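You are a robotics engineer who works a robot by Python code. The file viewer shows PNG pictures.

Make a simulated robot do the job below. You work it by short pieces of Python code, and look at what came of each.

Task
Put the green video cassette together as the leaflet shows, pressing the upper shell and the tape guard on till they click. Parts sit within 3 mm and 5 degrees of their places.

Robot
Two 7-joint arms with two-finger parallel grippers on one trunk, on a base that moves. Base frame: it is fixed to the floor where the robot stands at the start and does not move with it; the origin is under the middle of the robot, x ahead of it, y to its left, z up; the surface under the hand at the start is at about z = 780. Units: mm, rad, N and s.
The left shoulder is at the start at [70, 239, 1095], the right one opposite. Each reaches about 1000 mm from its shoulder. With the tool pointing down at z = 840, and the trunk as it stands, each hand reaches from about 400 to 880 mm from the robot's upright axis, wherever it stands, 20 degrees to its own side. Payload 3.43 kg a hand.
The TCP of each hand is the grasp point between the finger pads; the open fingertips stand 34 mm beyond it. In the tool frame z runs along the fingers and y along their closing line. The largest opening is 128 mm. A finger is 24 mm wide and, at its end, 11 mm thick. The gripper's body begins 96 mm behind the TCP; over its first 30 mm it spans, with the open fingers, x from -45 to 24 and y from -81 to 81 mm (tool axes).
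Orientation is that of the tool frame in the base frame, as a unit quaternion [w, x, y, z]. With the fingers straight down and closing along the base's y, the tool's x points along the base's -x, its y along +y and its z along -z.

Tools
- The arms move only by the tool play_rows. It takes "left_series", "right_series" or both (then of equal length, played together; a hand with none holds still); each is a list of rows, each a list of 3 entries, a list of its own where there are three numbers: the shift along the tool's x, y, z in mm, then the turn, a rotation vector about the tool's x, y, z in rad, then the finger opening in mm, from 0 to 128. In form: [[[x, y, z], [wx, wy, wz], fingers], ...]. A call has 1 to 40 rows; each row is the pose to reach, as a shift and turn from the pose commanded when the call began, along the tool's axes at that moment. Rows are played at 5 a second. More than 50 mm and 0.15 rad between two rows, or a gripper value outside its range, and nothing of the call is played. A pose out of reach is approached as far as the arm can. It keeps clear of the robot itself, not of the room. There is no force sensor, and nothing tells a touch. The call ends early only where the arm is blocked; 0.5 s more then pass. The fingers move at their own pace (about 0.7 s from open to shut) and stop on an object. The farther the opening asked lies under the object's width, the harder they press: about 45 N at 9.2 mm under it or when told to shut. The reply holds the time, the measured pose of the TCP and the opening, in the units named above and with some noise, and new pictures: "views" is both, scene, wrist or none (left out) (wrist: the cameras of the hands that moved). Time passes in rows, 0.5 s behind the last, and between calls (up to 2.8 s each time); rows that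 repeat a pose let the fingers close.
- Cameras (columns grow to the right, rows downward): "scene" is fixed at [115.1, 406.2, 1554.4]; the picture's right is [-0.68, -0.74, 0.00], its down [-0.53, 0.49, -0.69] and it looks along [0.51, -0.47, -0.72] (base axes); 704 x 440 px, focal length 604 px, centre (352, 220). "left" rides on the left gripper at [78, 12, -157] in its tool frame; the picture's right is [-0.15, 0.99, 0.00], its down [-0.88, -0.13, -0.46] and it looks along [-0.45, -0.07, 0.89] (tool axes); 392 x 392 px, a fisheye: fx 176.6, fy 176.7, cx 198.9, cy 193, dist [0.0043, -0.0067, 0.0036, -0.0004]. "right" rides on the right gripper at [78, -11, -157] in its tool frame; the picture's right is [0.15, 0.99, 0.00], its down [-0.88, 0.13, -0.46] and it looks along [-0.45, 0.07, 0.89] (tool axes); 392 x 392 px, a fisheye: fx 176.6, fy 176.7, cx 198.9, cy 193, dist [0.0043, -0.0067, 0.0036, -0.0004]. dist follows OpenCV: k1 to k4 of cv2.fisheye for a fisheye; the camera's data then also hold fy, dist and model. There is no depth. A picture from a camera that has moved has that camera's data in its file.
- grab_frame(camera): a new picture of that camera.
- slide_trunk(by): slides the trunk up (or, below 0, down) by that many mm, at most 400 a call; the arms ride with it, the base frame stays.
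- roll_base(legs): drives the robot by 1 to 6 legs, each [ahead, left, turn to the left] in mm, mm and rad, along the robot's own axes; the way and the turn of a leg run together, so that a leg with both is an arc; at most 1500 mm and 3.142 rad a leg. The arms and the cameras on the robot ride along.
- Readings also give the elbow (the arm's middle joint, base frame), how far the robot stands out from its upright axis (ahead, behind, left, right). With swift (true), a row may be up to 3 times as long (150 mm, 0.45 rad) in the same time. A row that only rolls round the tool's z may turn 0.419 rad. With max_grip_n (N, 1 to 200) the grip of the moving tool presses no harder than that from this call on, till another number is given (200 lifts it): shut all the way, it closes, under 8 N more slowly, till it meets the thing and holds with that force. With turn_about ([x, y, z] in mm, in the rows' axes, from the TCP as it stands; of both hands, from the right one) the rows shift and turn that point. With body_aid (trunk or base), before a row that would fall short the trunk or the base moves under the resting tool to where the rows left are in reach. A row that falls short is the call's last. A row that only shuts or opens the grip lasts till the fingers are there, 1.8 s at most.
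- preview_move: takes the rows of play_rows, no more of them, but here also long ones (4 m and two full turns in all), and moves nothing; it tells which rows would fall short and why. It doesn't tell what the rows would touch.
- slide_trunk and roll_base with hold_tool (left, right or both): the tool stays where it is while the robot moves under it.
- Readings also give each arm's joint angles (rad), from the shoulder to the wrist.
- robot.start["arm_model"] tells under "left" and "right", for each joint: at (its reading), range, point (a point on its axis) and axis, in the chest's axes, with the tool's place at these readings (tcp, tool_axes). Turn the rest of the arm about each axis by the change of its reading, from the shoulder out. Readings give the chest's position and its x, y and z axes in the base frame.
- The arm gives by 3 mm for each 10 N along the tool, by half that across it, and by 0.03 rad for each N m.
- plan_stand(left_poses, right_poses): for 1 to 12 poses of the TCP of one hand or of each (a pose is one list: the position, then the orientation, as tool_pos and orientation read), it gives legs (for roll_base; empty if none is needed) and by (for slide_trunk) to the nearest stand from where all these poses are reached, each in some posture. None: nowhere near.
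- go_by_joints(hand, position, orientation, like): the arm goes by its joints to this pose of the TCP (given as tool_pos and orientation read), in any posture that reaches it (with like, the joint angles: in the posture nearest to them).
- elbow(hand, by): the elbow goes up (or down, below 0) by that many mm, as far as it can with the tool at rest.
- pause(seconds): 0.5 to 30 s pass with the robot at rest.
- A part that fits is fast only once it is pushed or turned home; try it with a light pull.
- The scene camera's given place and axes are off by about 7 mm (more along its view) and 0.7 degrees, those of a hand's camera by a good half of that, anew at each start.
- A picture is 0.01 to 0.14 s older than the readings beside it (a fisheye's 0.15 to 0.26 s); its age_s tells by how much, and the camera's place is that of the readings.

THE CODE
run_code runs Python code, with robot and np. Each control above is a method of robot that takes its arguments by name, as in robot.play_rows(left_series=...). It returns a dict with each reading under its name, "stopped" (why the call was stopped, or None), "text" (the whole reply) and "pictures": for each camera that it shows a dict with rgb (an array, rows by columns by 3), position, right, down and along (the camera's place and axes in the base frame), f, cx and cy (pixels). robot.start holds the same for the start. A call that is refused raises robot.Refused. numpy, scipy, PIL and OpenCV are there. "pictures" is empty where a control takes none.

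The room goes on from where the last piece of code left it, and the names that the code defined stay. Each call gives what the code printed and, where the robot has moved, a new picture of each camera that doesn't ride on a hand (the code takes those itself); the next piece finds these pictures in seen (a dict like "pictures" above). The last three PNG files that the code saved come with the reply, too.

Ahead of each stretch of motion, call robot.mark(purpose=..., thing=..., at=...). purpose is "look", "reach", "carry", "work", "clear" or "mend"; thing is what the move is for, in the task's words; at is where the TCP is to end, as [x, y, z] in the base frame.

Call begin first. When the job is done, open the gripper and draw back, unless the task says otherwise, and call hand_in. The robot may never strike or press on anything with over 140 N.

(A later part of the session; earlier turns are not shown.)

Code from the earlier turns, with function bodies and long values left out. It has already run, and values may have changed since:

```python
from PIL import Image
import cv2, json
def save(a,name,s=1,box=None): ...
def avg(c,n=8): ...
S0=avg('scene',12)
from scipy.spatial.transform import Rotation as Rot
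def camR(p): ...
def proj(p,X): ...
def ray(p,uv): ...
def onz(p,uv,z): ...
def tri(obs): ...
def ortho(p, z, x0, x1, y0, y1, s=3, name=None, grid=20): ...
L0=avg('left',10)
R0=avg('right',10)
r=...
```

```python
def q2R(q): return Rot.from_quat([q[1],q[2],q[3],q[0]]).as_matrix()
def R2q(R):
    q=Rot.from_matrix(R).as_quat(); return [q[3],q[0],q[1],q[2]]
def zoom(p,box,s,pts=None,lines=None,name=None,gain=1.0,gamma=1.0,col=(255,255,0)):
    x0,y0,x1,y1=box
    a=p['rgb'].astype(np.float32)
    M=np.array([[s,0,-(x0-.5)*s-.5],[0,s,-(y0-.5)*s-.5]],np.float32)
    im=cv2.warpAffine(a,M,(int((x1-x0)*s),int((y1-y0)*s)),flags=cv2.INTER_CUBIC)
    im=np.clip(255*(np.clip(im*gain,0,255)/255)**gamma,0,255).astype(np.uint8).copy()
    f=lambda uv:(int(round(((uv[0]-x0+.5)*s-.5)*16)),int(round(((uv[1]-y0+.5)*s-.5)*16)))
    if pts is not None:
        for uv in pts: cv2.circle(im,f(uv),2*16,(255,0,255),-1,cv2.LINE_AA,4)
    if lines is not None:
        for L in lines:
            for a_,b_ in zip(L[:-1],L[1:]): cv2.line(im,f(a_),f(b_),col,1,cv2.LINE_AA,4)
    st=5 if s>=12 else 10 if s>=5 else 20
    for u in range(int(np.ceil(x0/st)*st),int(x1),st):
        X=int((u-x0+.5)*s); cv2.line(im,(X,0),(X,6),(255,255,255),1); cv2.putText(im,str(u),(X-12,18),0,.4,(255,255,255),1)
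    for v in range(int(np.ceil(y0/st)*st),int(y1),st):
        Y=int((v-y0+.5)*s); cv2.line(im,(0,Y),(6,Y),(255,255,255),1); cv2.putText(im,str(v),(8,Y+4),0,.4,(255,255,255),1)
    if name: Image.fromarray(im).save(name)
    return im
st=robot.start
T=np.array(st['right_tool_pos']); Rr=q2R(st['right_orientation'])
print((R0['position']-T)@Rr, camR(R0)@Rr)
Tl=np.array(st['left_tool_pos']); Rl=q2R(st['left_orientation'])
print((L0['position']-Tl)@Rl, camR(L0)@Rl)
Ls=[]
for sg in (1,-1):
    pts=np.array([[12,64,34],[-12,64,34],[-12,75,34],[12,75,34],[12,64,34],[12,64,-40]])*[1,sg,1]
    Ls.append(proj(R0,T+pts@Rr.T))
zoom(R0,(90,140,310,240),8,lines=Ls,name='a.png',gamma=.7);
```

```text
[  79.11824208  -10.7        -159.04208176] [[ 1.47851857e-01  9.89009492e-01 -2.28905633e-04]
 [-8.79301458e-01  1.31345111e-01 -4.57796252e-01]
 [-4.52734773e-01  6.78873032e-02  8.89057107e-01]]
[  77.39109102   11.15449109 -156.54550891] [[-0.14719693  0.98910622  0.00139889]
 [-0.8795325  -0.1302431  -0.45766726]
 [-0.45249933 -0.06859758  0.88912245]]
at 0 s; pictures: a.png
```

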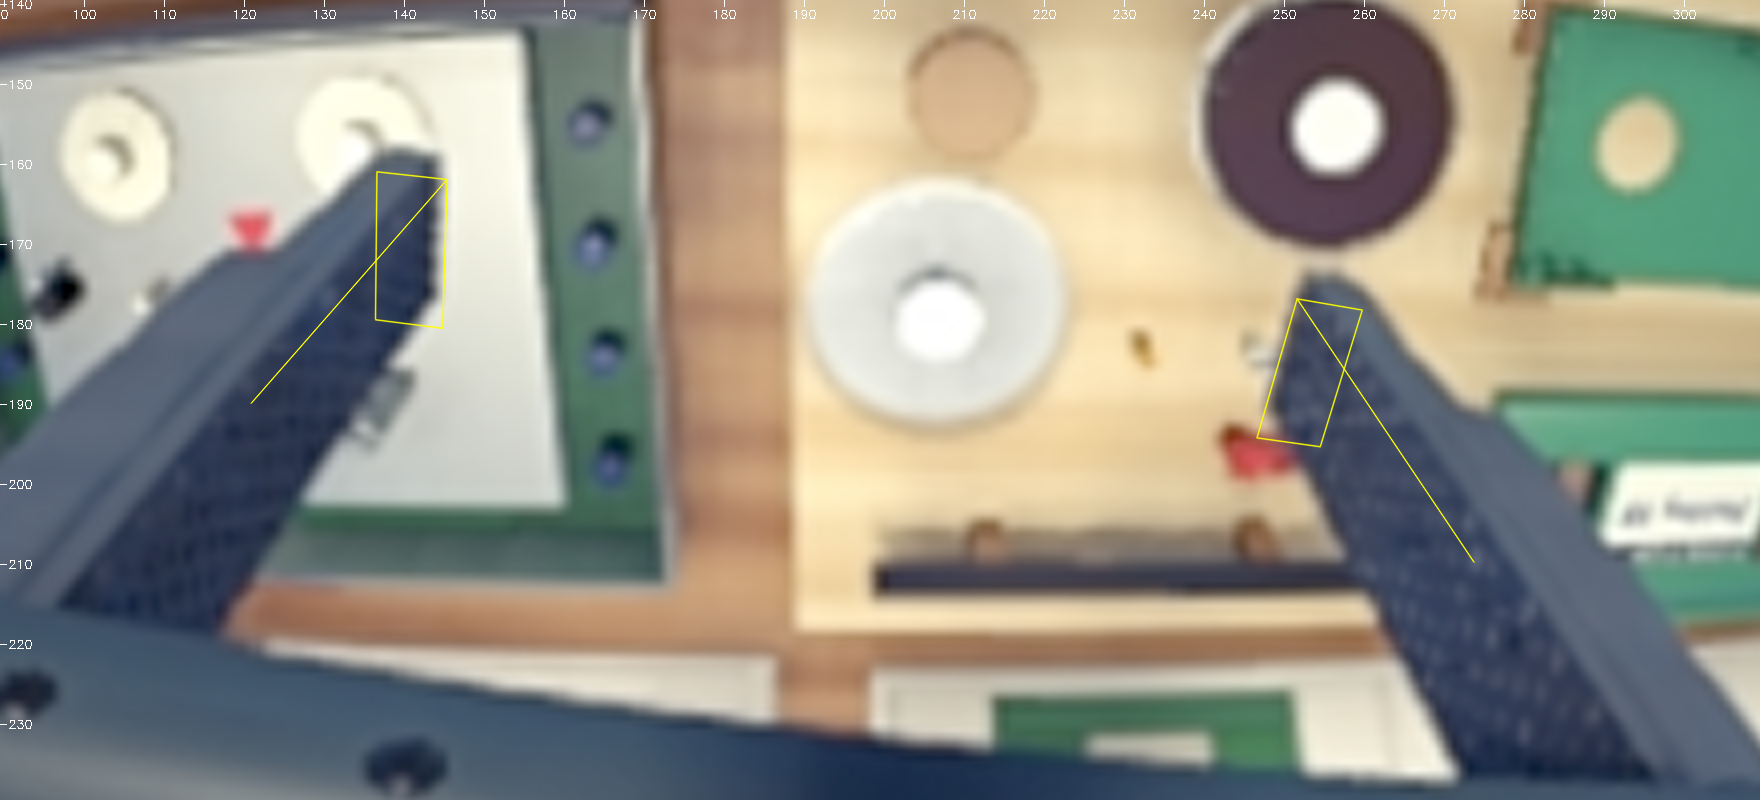

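```python
import pickle
print('wall pts',onz(L0,(865/3,330/3),0),onz(L0,(890/3,435/3),0),onz(L0,(640/3,500/3),0),onz(L0,(790/3,100/3),0))
RD=np.array([[-1.,0,0],[0,1,0],[0,0,-1]])
def RZ(deg): return Rot.from_euler('z',deg,degrees=True).as_matrix()
def Rdown(deg): return RZ(deg)@RD
cmd={'right':[np.array([490.6,-178.8,1073.0]),Rdown(0)],'left':[np.array(st['left_tool_pos'],float),Rdown(0)]}
grip={'right':128.,'left':128.}
LOG=[];VIEWS=[]
from scipy.interpolate import CubicSpline, PchipInterpolator
def mj(t): return 10*t**3-15*t**4+6*t**5
def ease(t): return .5-.5*np.cos(np.pi*t)
def path(hand,pts,R1=None,g=None,speed=150,n=None,rspan=(0,1),gspan=(0,1),smooth=True):
    p0,R0_=cmd[hand]; R1=R0_ if R1 is None else R1; g0=grip[hand]; g=g0 if g is None else g
    W=np.vstack([p0]+[np.array(p,float) for p in pts])
    if len(W)>2:   # round the corners
        for it in range(4):
            Q=[W[0]]
            for i in range(len(W)-1):
                a,b=W[i],W[i+1]
                if i>0: Q.append(.75*a+.25*b)
                if i<len(W)-2: Q.append(.25*a+.75*b)
            Q.append(W[-1]); W=np.array(Q)
    d=np.r_[0,np.cumsum(np.linalg.norm(np.diff(W,axis=0),axis=1))]; L=d[-1]
    rv=Rot.from_matrix(R0_.T@R1).as_rotvec(); ang=np.linalg.norm(rv)
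    if n is None: n=int(max(2,np.ceil(L/speed*5*1.3),np.ceil(L*1.6/48),np.ceil(ang*1.6/.14/(rspan[1]-rspan[0]))))
    rows=[]
    for i in range(1,n+1):
        t=i/n; s=ease(t)*L if smooth else t*L
        p=np.array([np.interp(s,d,W[:,k]) for k in range(3)]) if L>1e-9 else W[-1]
        fr=ease(np.clip((t-rspan[0])/(rspan[1]-rspan[0]),0,1)); fg=np.clip((t-gspan[0])/(gspan[1]-gspan[0]),0,1)
        rows.append([[float(v) for v in R0_.T@(p-p0)],[float(v) for v in rv*fr],float(g0+(g-g0)*fg)])
    return rows
def commit(hand,rows):
    p0,R0_=cmd[hand]; l=rows[-1]
    cmd[hand]=[p0+R0_@np.array(l[0]),R0_@Rot.from_rotvec(l[1]).as_matrix()]; grip[hand]=l[2]
def play(right=None,left=None,**kw):
    a={}
    if right is not None: a['right_series']=right
    if left is not None: a['left_series']=left
    r=robot.play_rows(**a,**kw)
    if right is not None: commit('right',right)
    if left is not None: commit('left',left)
    LOG.append((r,[cmd['right'][0].copy(),cmd['right'][1].copy()]))
    print('t',r['time_s'],'stopped',r['stopped'],'| R cmd',np.round(cmd['right'][0],1),'read',r['right_tool_pos'],r['right_orientation'],'gap',r['right_finger_gap'],'j',r['right_joint angles'])
    return r
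def snap(tag,n=6,scene=True):
    v={'tag':tag,'R':avg('right',n),'cmd':[cmd['right'][0].copy(),cmd['right'][1].copy()],'read':LOG[-1][0] if LOG else robot.start}
    if scene: v['S']=avg('scene',n)
    VIEWS.append(v); p=v['R']
    print(len(VIEWS)-1,tag,'cam in cmd tool',np.round((p['position']-cmd['right'][0])@cmd['right'][1],2),'cam in read tool',np.round((p['position']-v['read']['right_tool_pos'])@q2R(v['read']['right_orientation']),2))
    return v
VIEWS.append({'tag':'start','R':R0,'S':S0,'cmd':[cmd['right'][0].copy(),cmd['right'][1].copy()],'read':robot.start})
def pv(pos,yaw):
    p0,R0_=cmd['right']
    return [[float(v) for v in R0_.T@(np.array(pos)-p0)],[float(v) for v in Rot.from_matrix(R0_.T@Rdown(yaw)).as_rotvec()],30]
print(robot.preview_move(right_series=[pv((583,11,835),8),pv((515,226,840),8),pv((440,135,840),8),pv((500,-30,840),-82),pv((475,187,840),-82),pv((615,160,850),-82),pv((680,-55,850),-82),pv((530,145,840),-82)])['text'])
print(robot.preview_move(left_series=[[[40,130,0],[0,0,0],128]])['text'])
```

```text
wall pts [524.34413715 977.30294985   0.        ] [ 795.80804301 1046.03572944    0.        ] [899.81555958 374.30571821   0.        ] [-67.03846307 861.0815198    0.        ]
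right hand would fall short: row 2 (row 2: the arm would meet the other arm; short by 27.0 mm and 0.0 rad; another posture of the arm reaches the last pose; with body_aid the robot looks for a place from which the rows are in reach)
every row is in reach
at 0 s; pictures: scene
```

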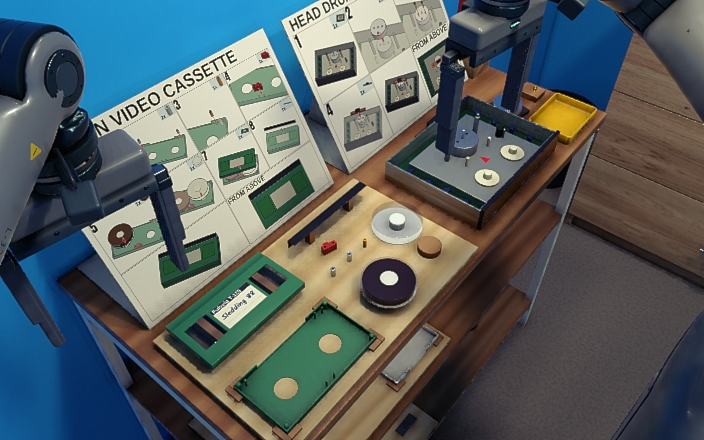

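```python
robot.mark(purpose='reach',thing='first steel guide roller (left hand makes room)',at=[583,11,833])
rr=path('right',[(540,-70,950)],Rdown(5),80,n=9)
ll=path('left',[(514,455,1071)],n=9)
r=play(rr,ll)
v=snap('in1',8)
save(v['S']['rgb'],'a.png',6,(20,20,340,330))
save(v['R']['rgb'],'b.png',4)
```

```text
t 3.1 stopped None | R cmd [540. -70. 950.] read [538.9, -68.6, 949.7] [-0.002, -0.042, 0.999, -0.001] gap 80.4 j [1.702, 0.457, -1.485, 1.901, -1.41, 1.669, -1.768]
1 in1 cam in cmd tool [  78.57  -11.09 -157.3 ] cam in read tool [  78.19  -13.12 -157.26]
at 3 s; pictures: scene, a.png, b.png
```

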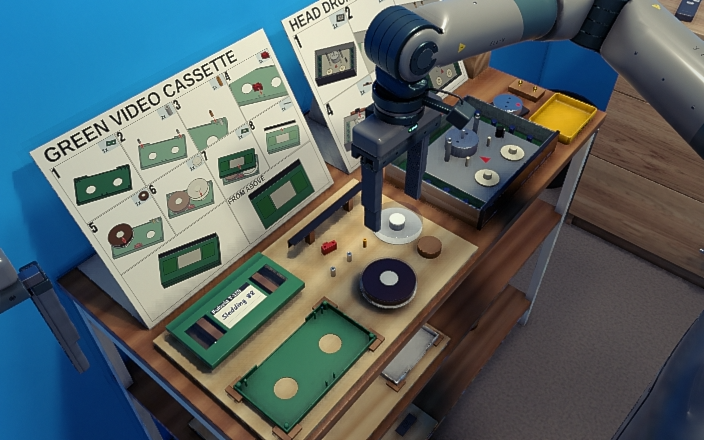

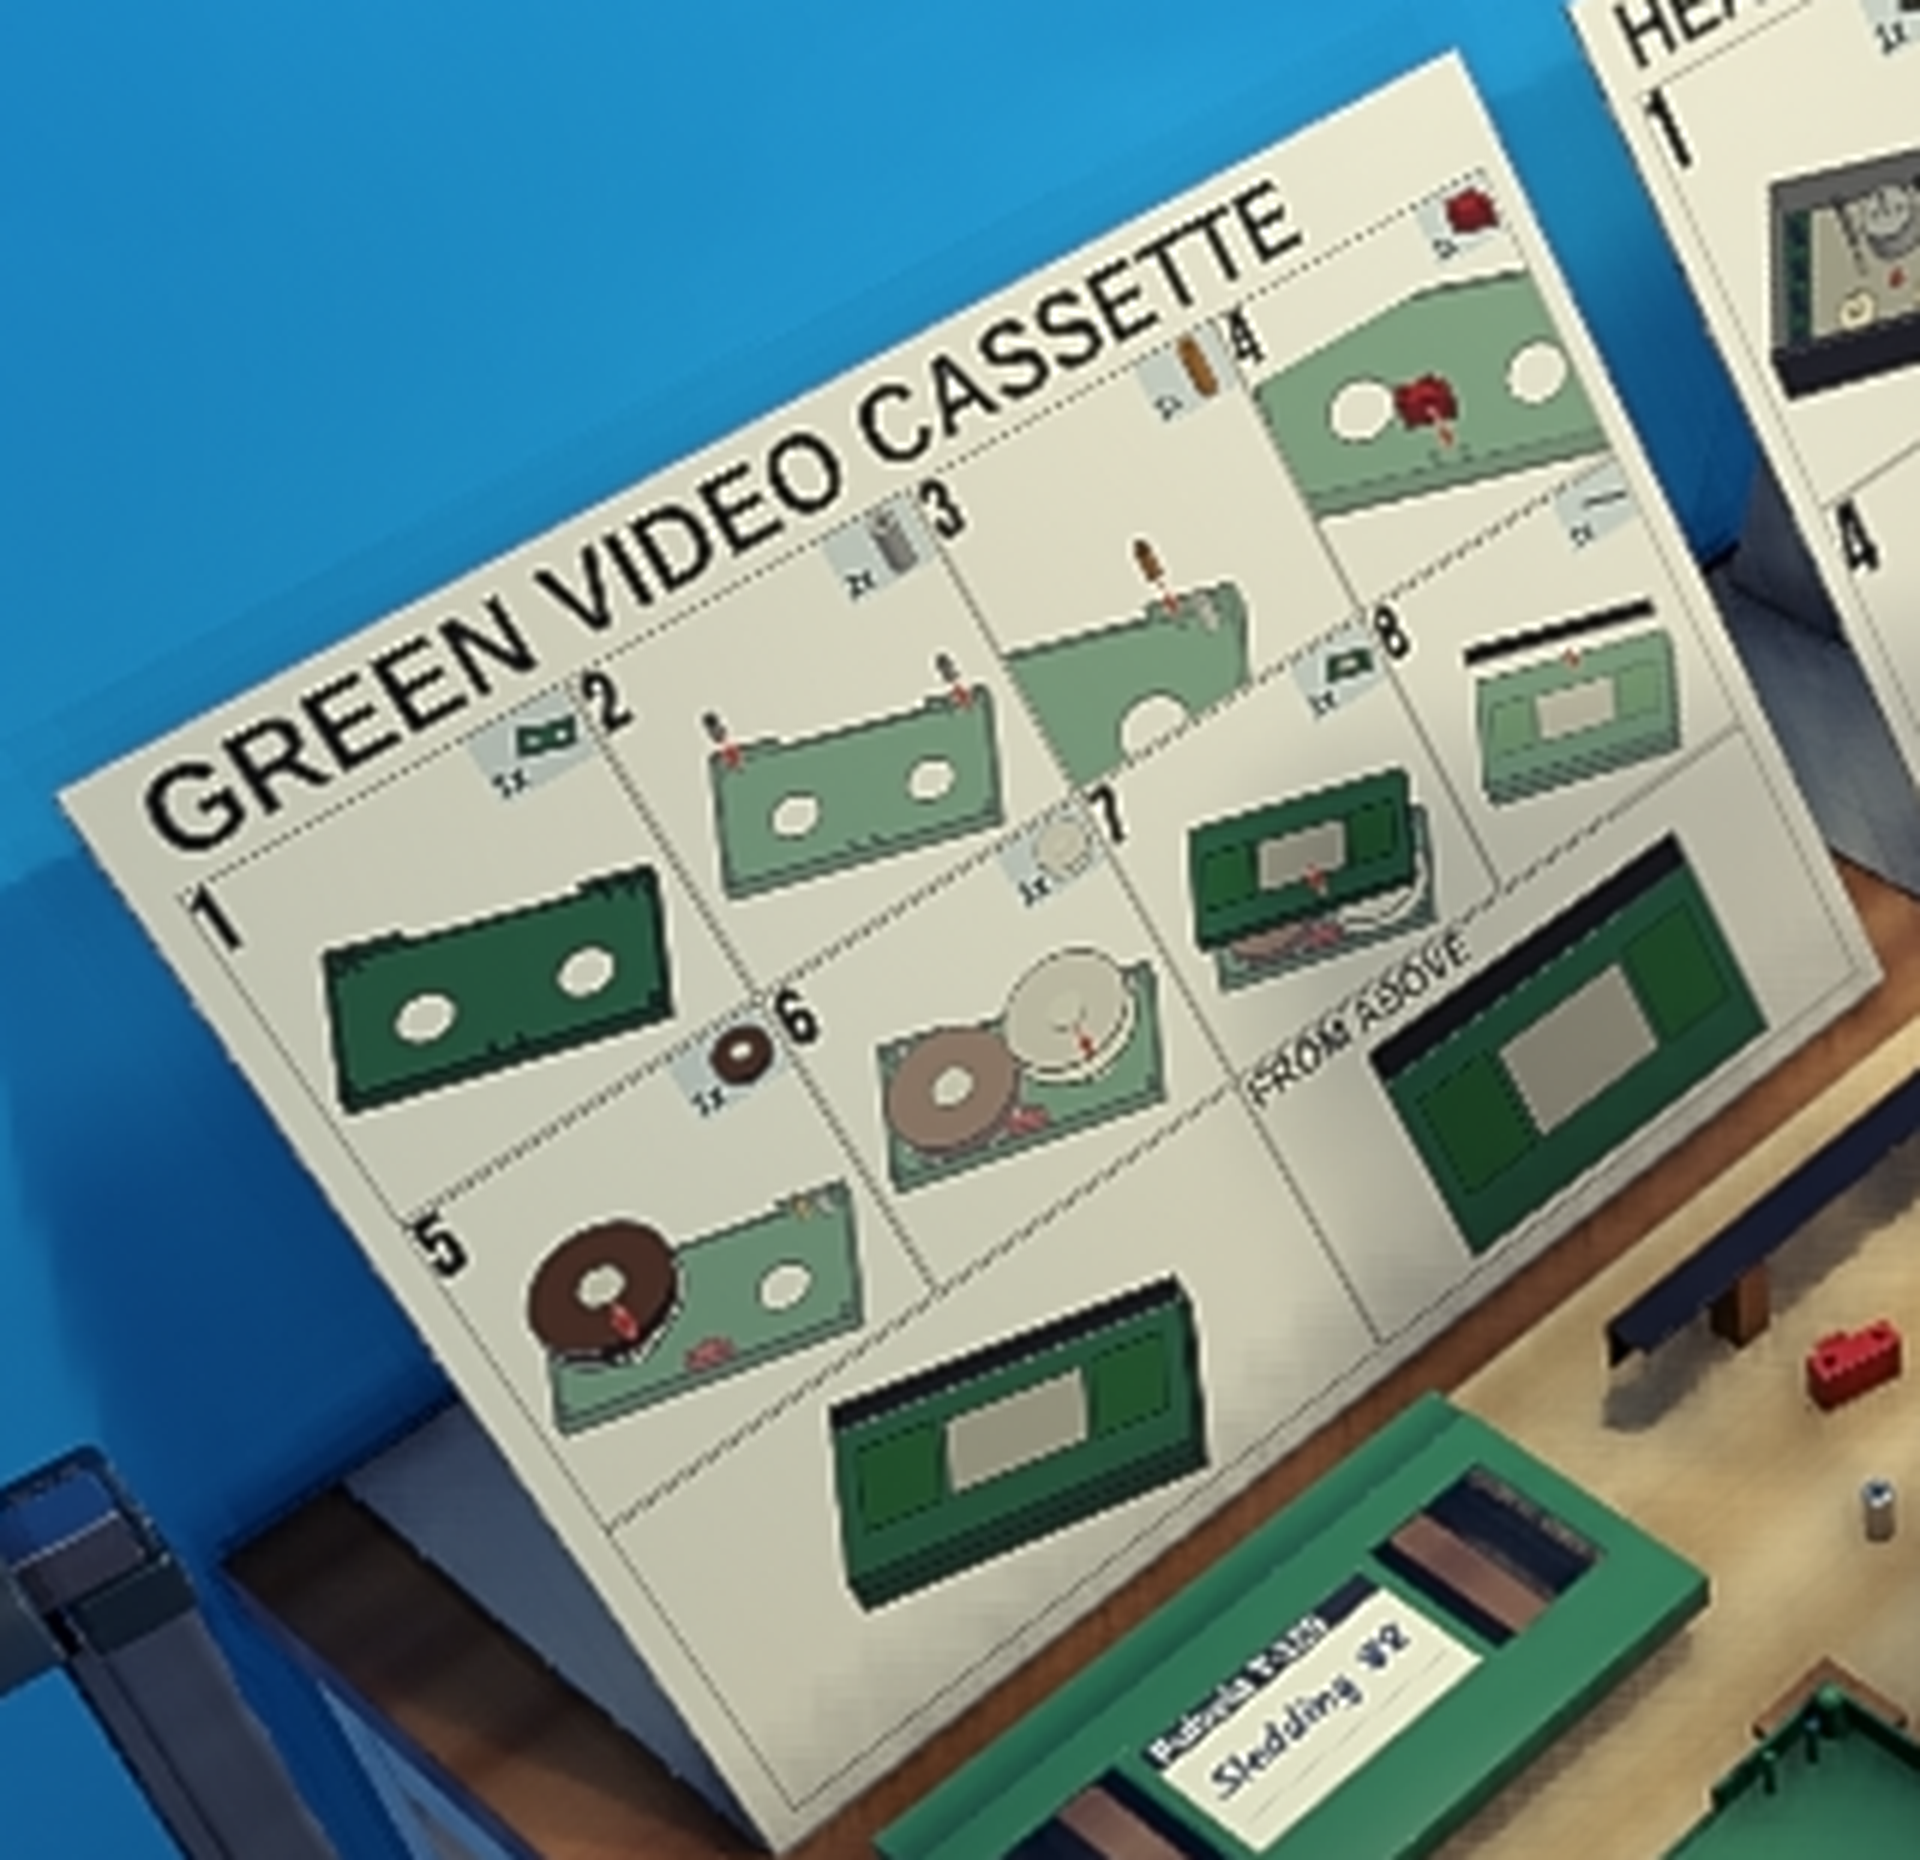

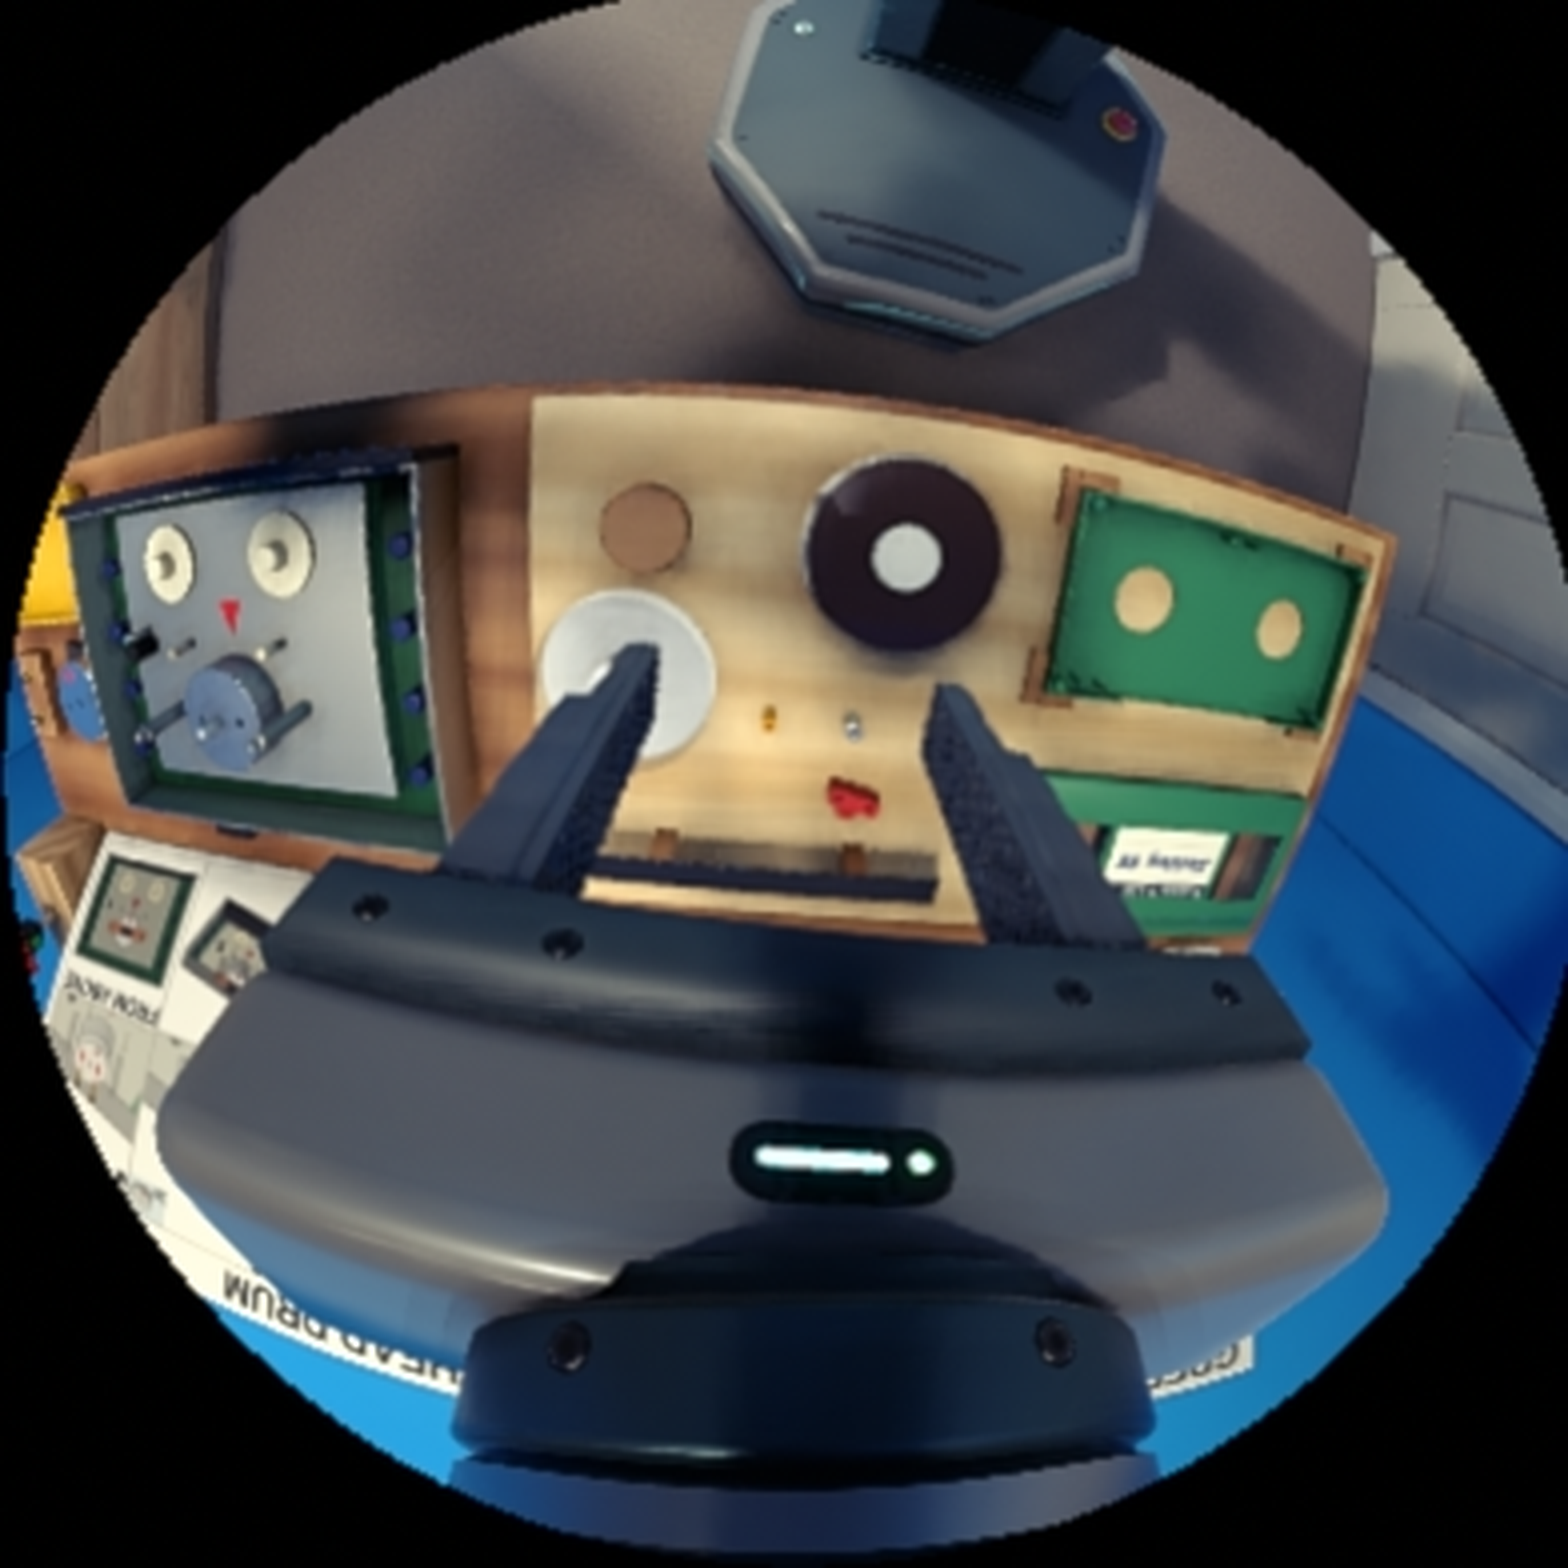

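```python
r=play(path('right',[(578,6,868)],Rdown(8),26,n=7))
v=snap('in2',8)
save(v['R']['rgb'],'a.png',4)
zoom(v['R'],(130,130,260,230),13,name='b.png');
zoom(v['S'],(280,170,400,300),12,name='c.png');
```

```text
t 5.0 stopped None | R cmd [578.   6. 868.] read [577.4, 4.9, 866.9] [-0.001, -0.069, 0.998, 0.0] gap 26.0 j [1.581, 0.276, -1.557, 1.696, -1.56, 1.585, -1.861]
2 in2 cam in cmd tool [  78.25  -12.13 -158.2 ] cam in read tool [  77.8   -11.22 -159.15]
at 5 s; pictures: scene, a.png, b.png, c.png
```

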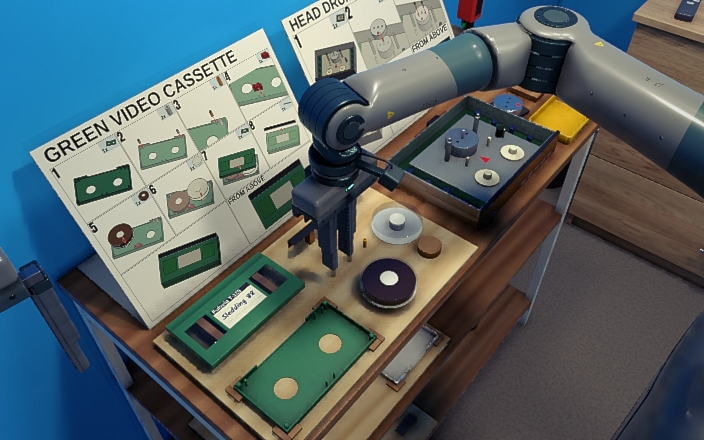

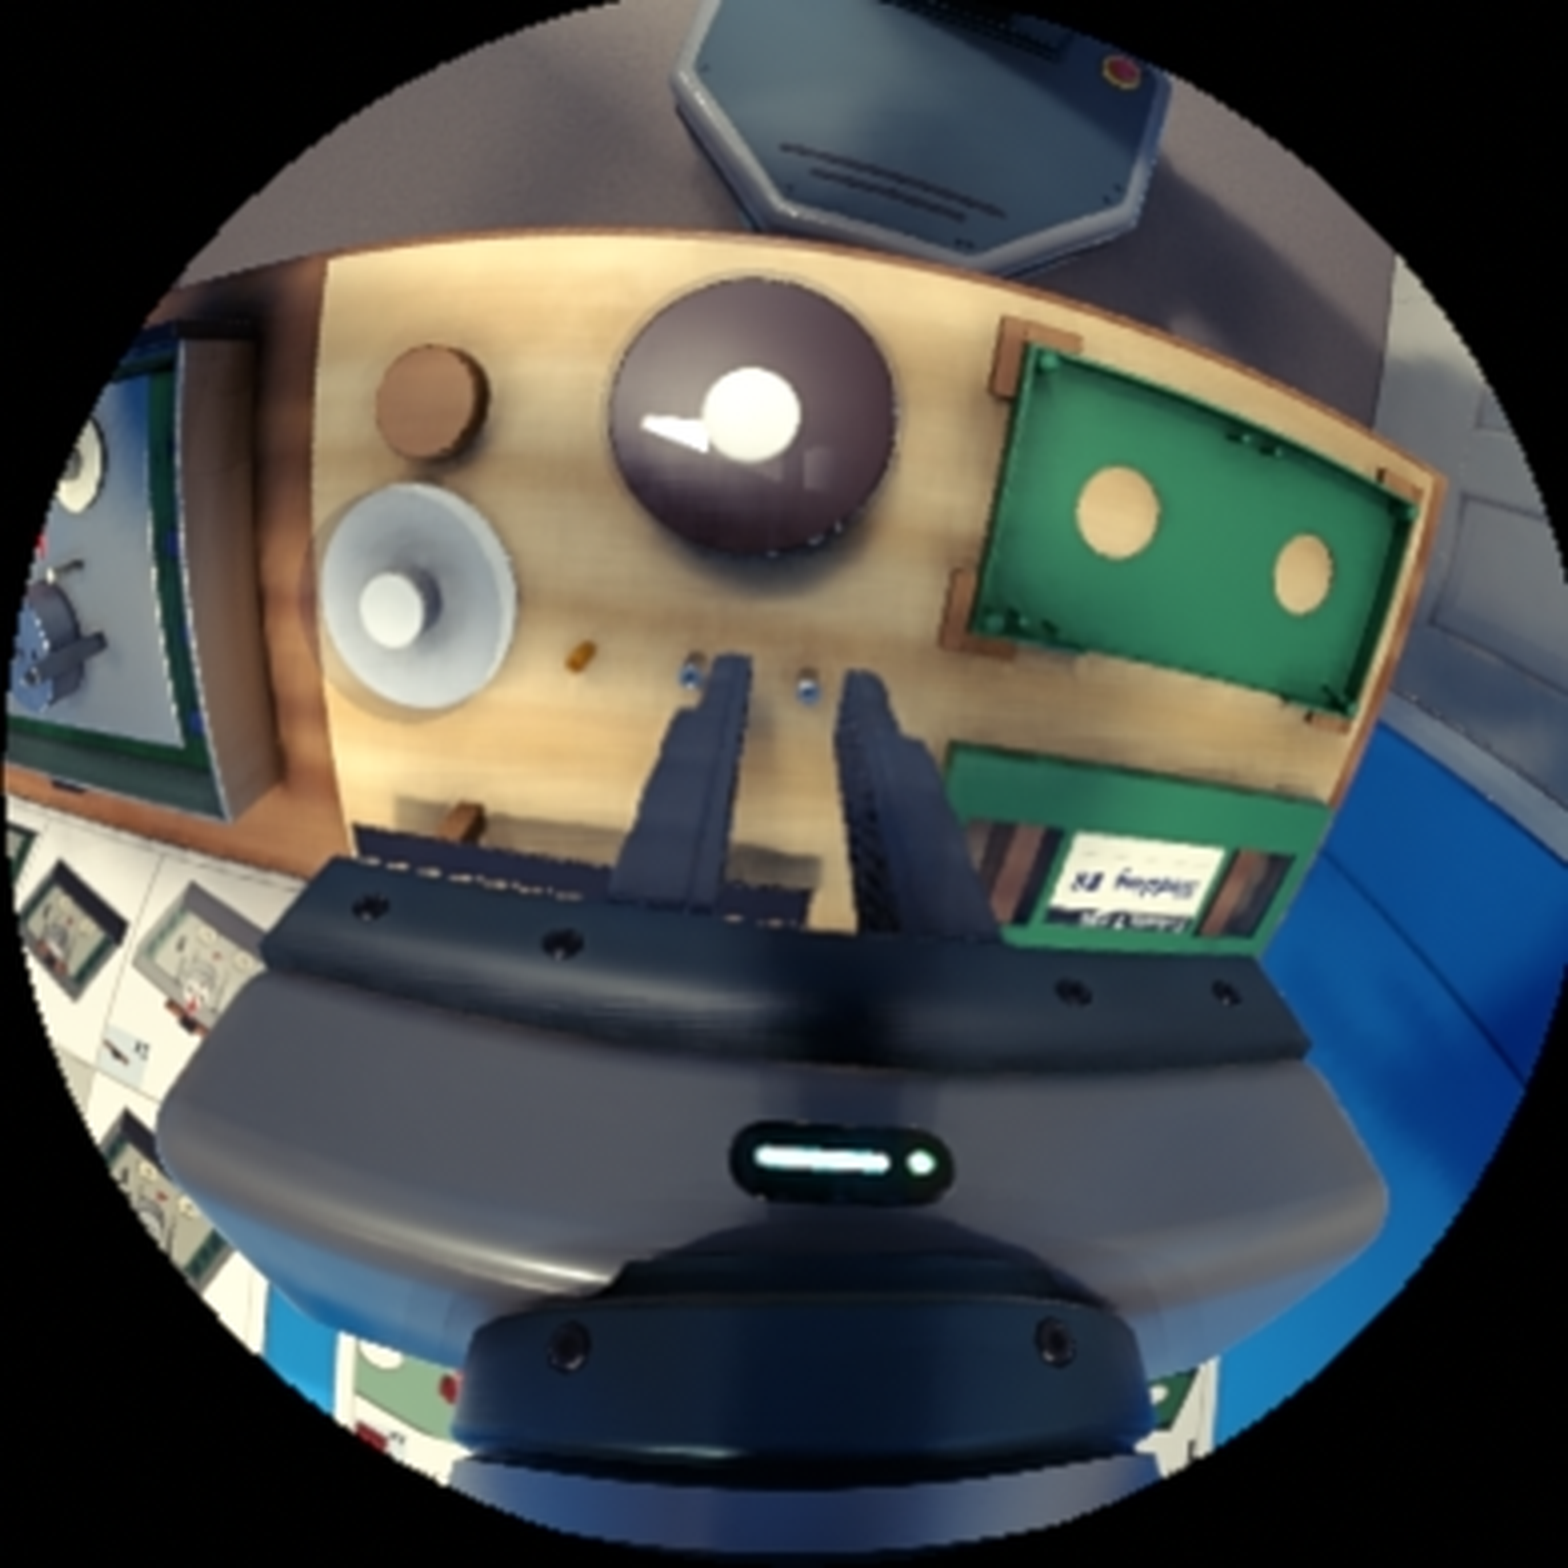

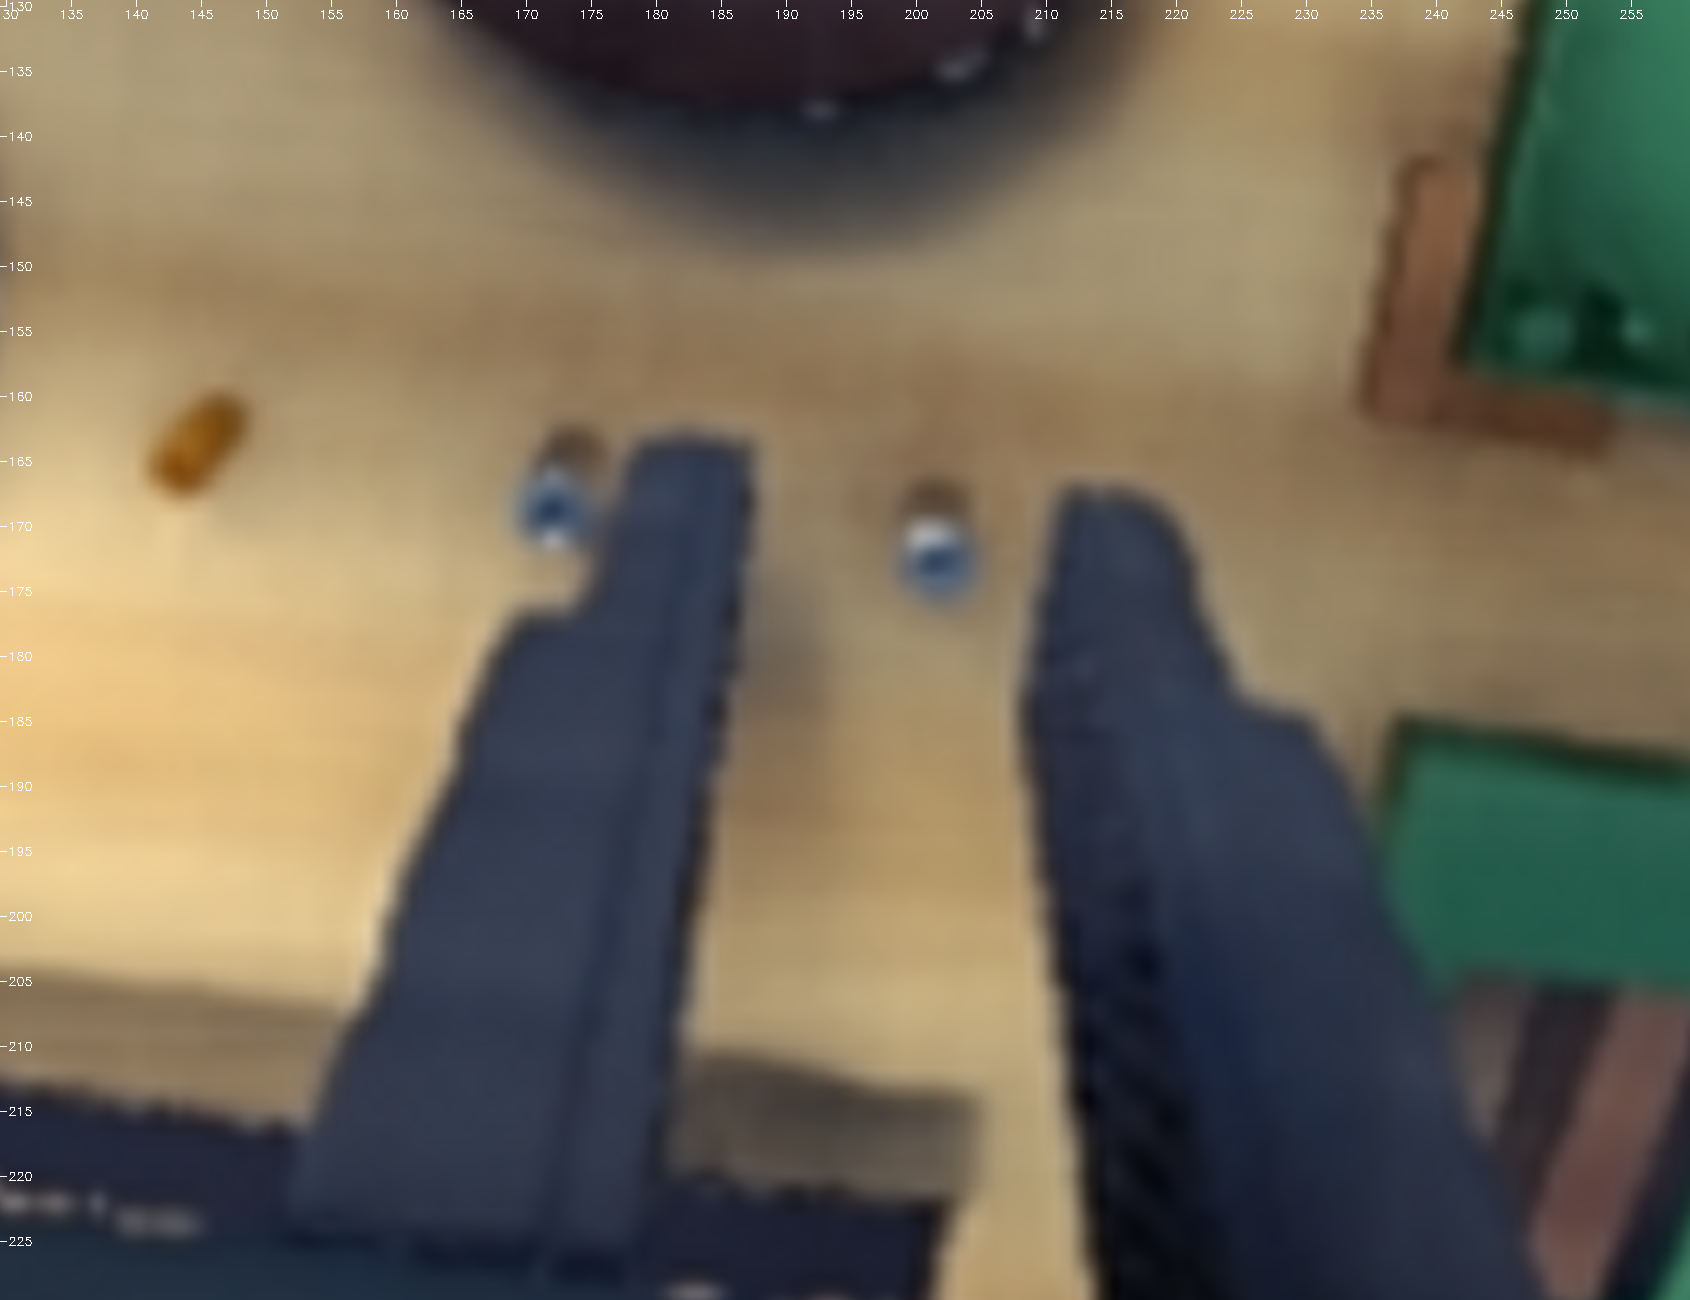

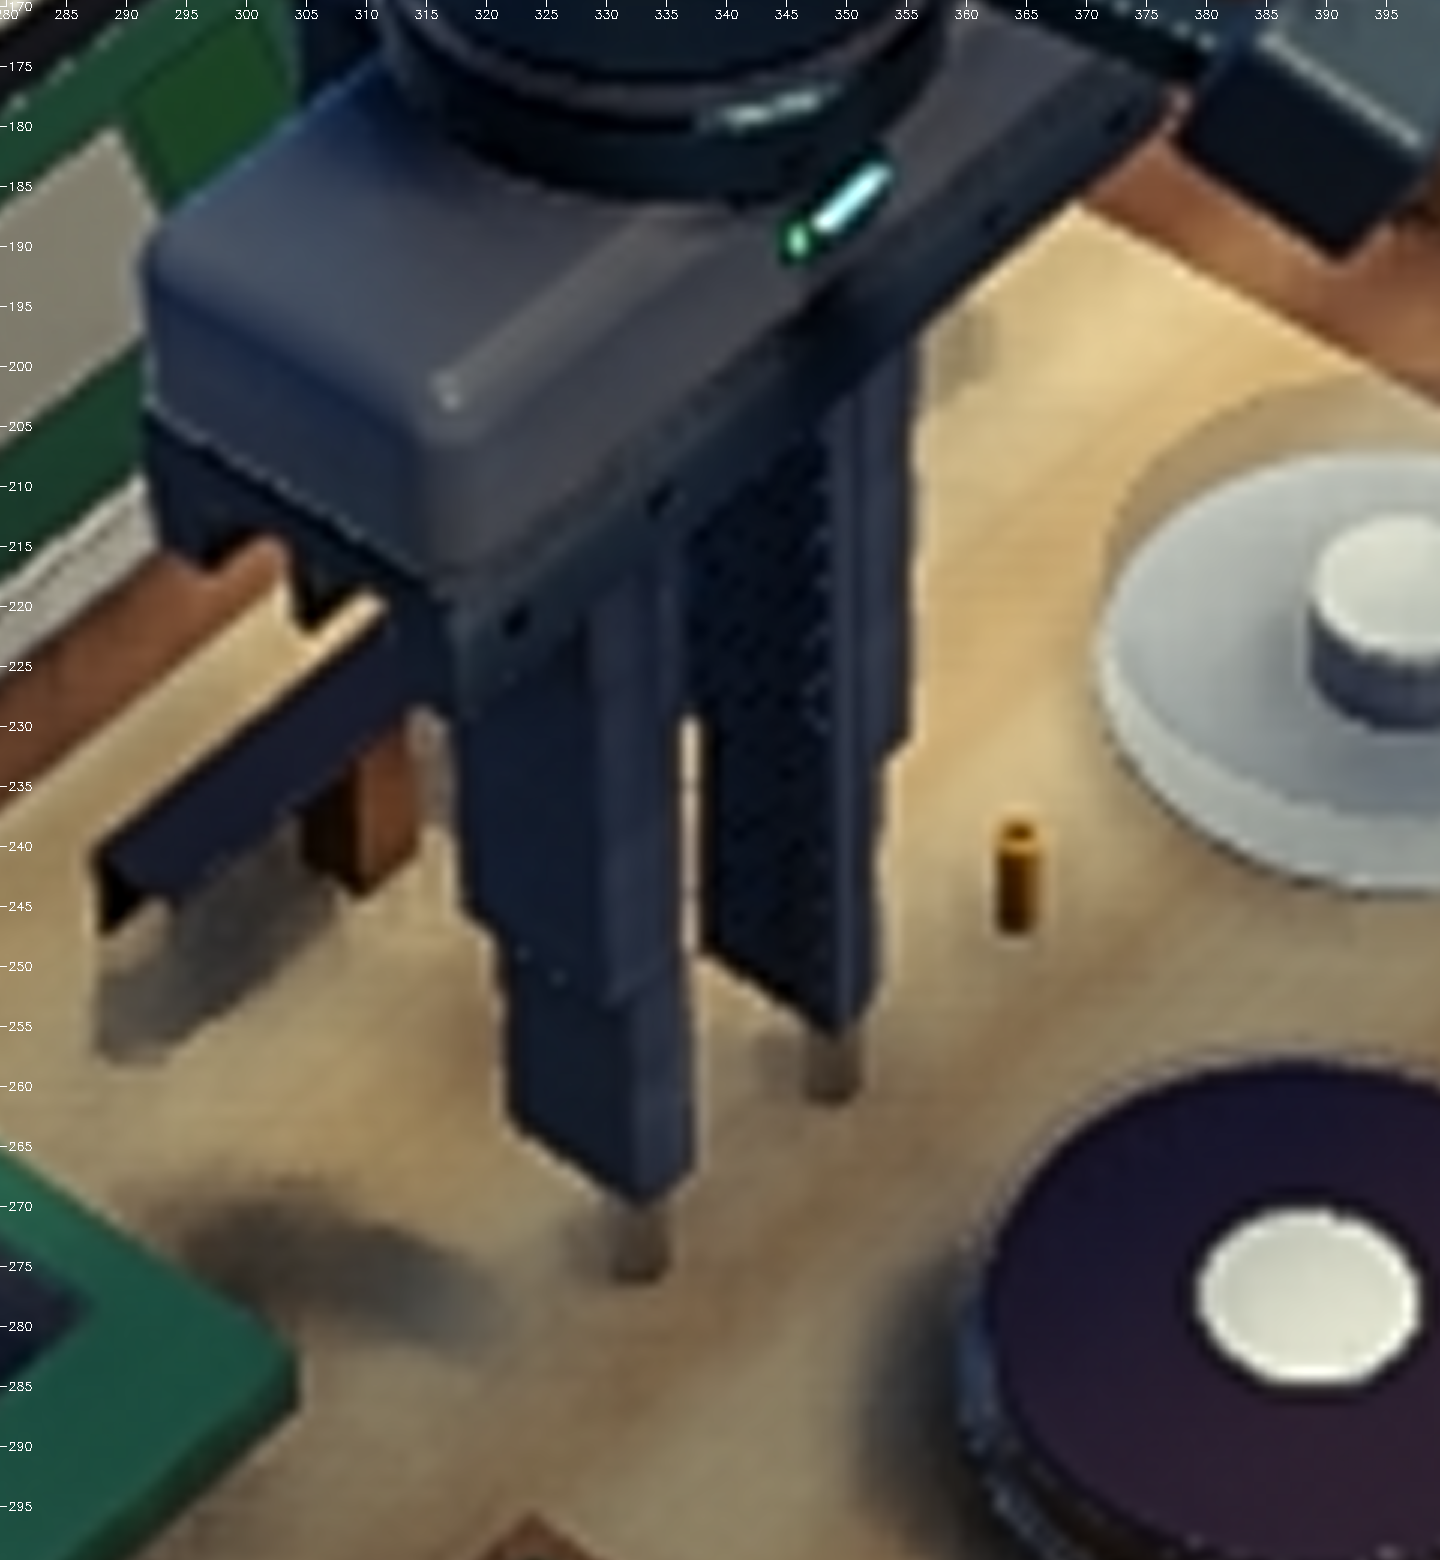

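```python
from scipy.ndimage import map_coordinates, gaussian_filter1d
# nominal mount as implied by the picture data
M_R=np.mean([camR(v['R'])@v['cmd'][1] for v in VIEWS[1:]],0); u_,s_,vt_=np.linalg.svd(M_R); M_R=u_@vt_
for v in VIEWS: print(np.round(Rot.from_matrix((camR(v['R'])@v['cmd'][1]).T@M_R).as_rotvec(),4), np.round(Rot.from_matrix((camR(v['R'])@q2R(v['read']['right_orientation'])).T@M_R).as_rotvec(),4))
print(M_R)
for i in (1,2): ortho(VIEWS[i]['R'],790,380,720,-230,290,3,'ab'[i-1]+'.png')
```

```text
[-0.0016 -0.0031 -0.0031] [-0.0015 -0.0051 -0.0031]
[0.0008 0.0021 0.0018] [-0.0011 -0.002  -0.0015]
[-0.0008 -0.0021 -0.0018] [-0.0006 -0.0041 -0.0033]
[[ 1.44818018e-01  9.89458151e-01  5.55560098e-04]
 [-8.82030658e-01  1.29349230e-01 -4.53090162e-01]
 [-4.48385615e-01  6.51255980e-02  8.91464524e-01]]
at 5 s; pictures: a.png, b.png
```

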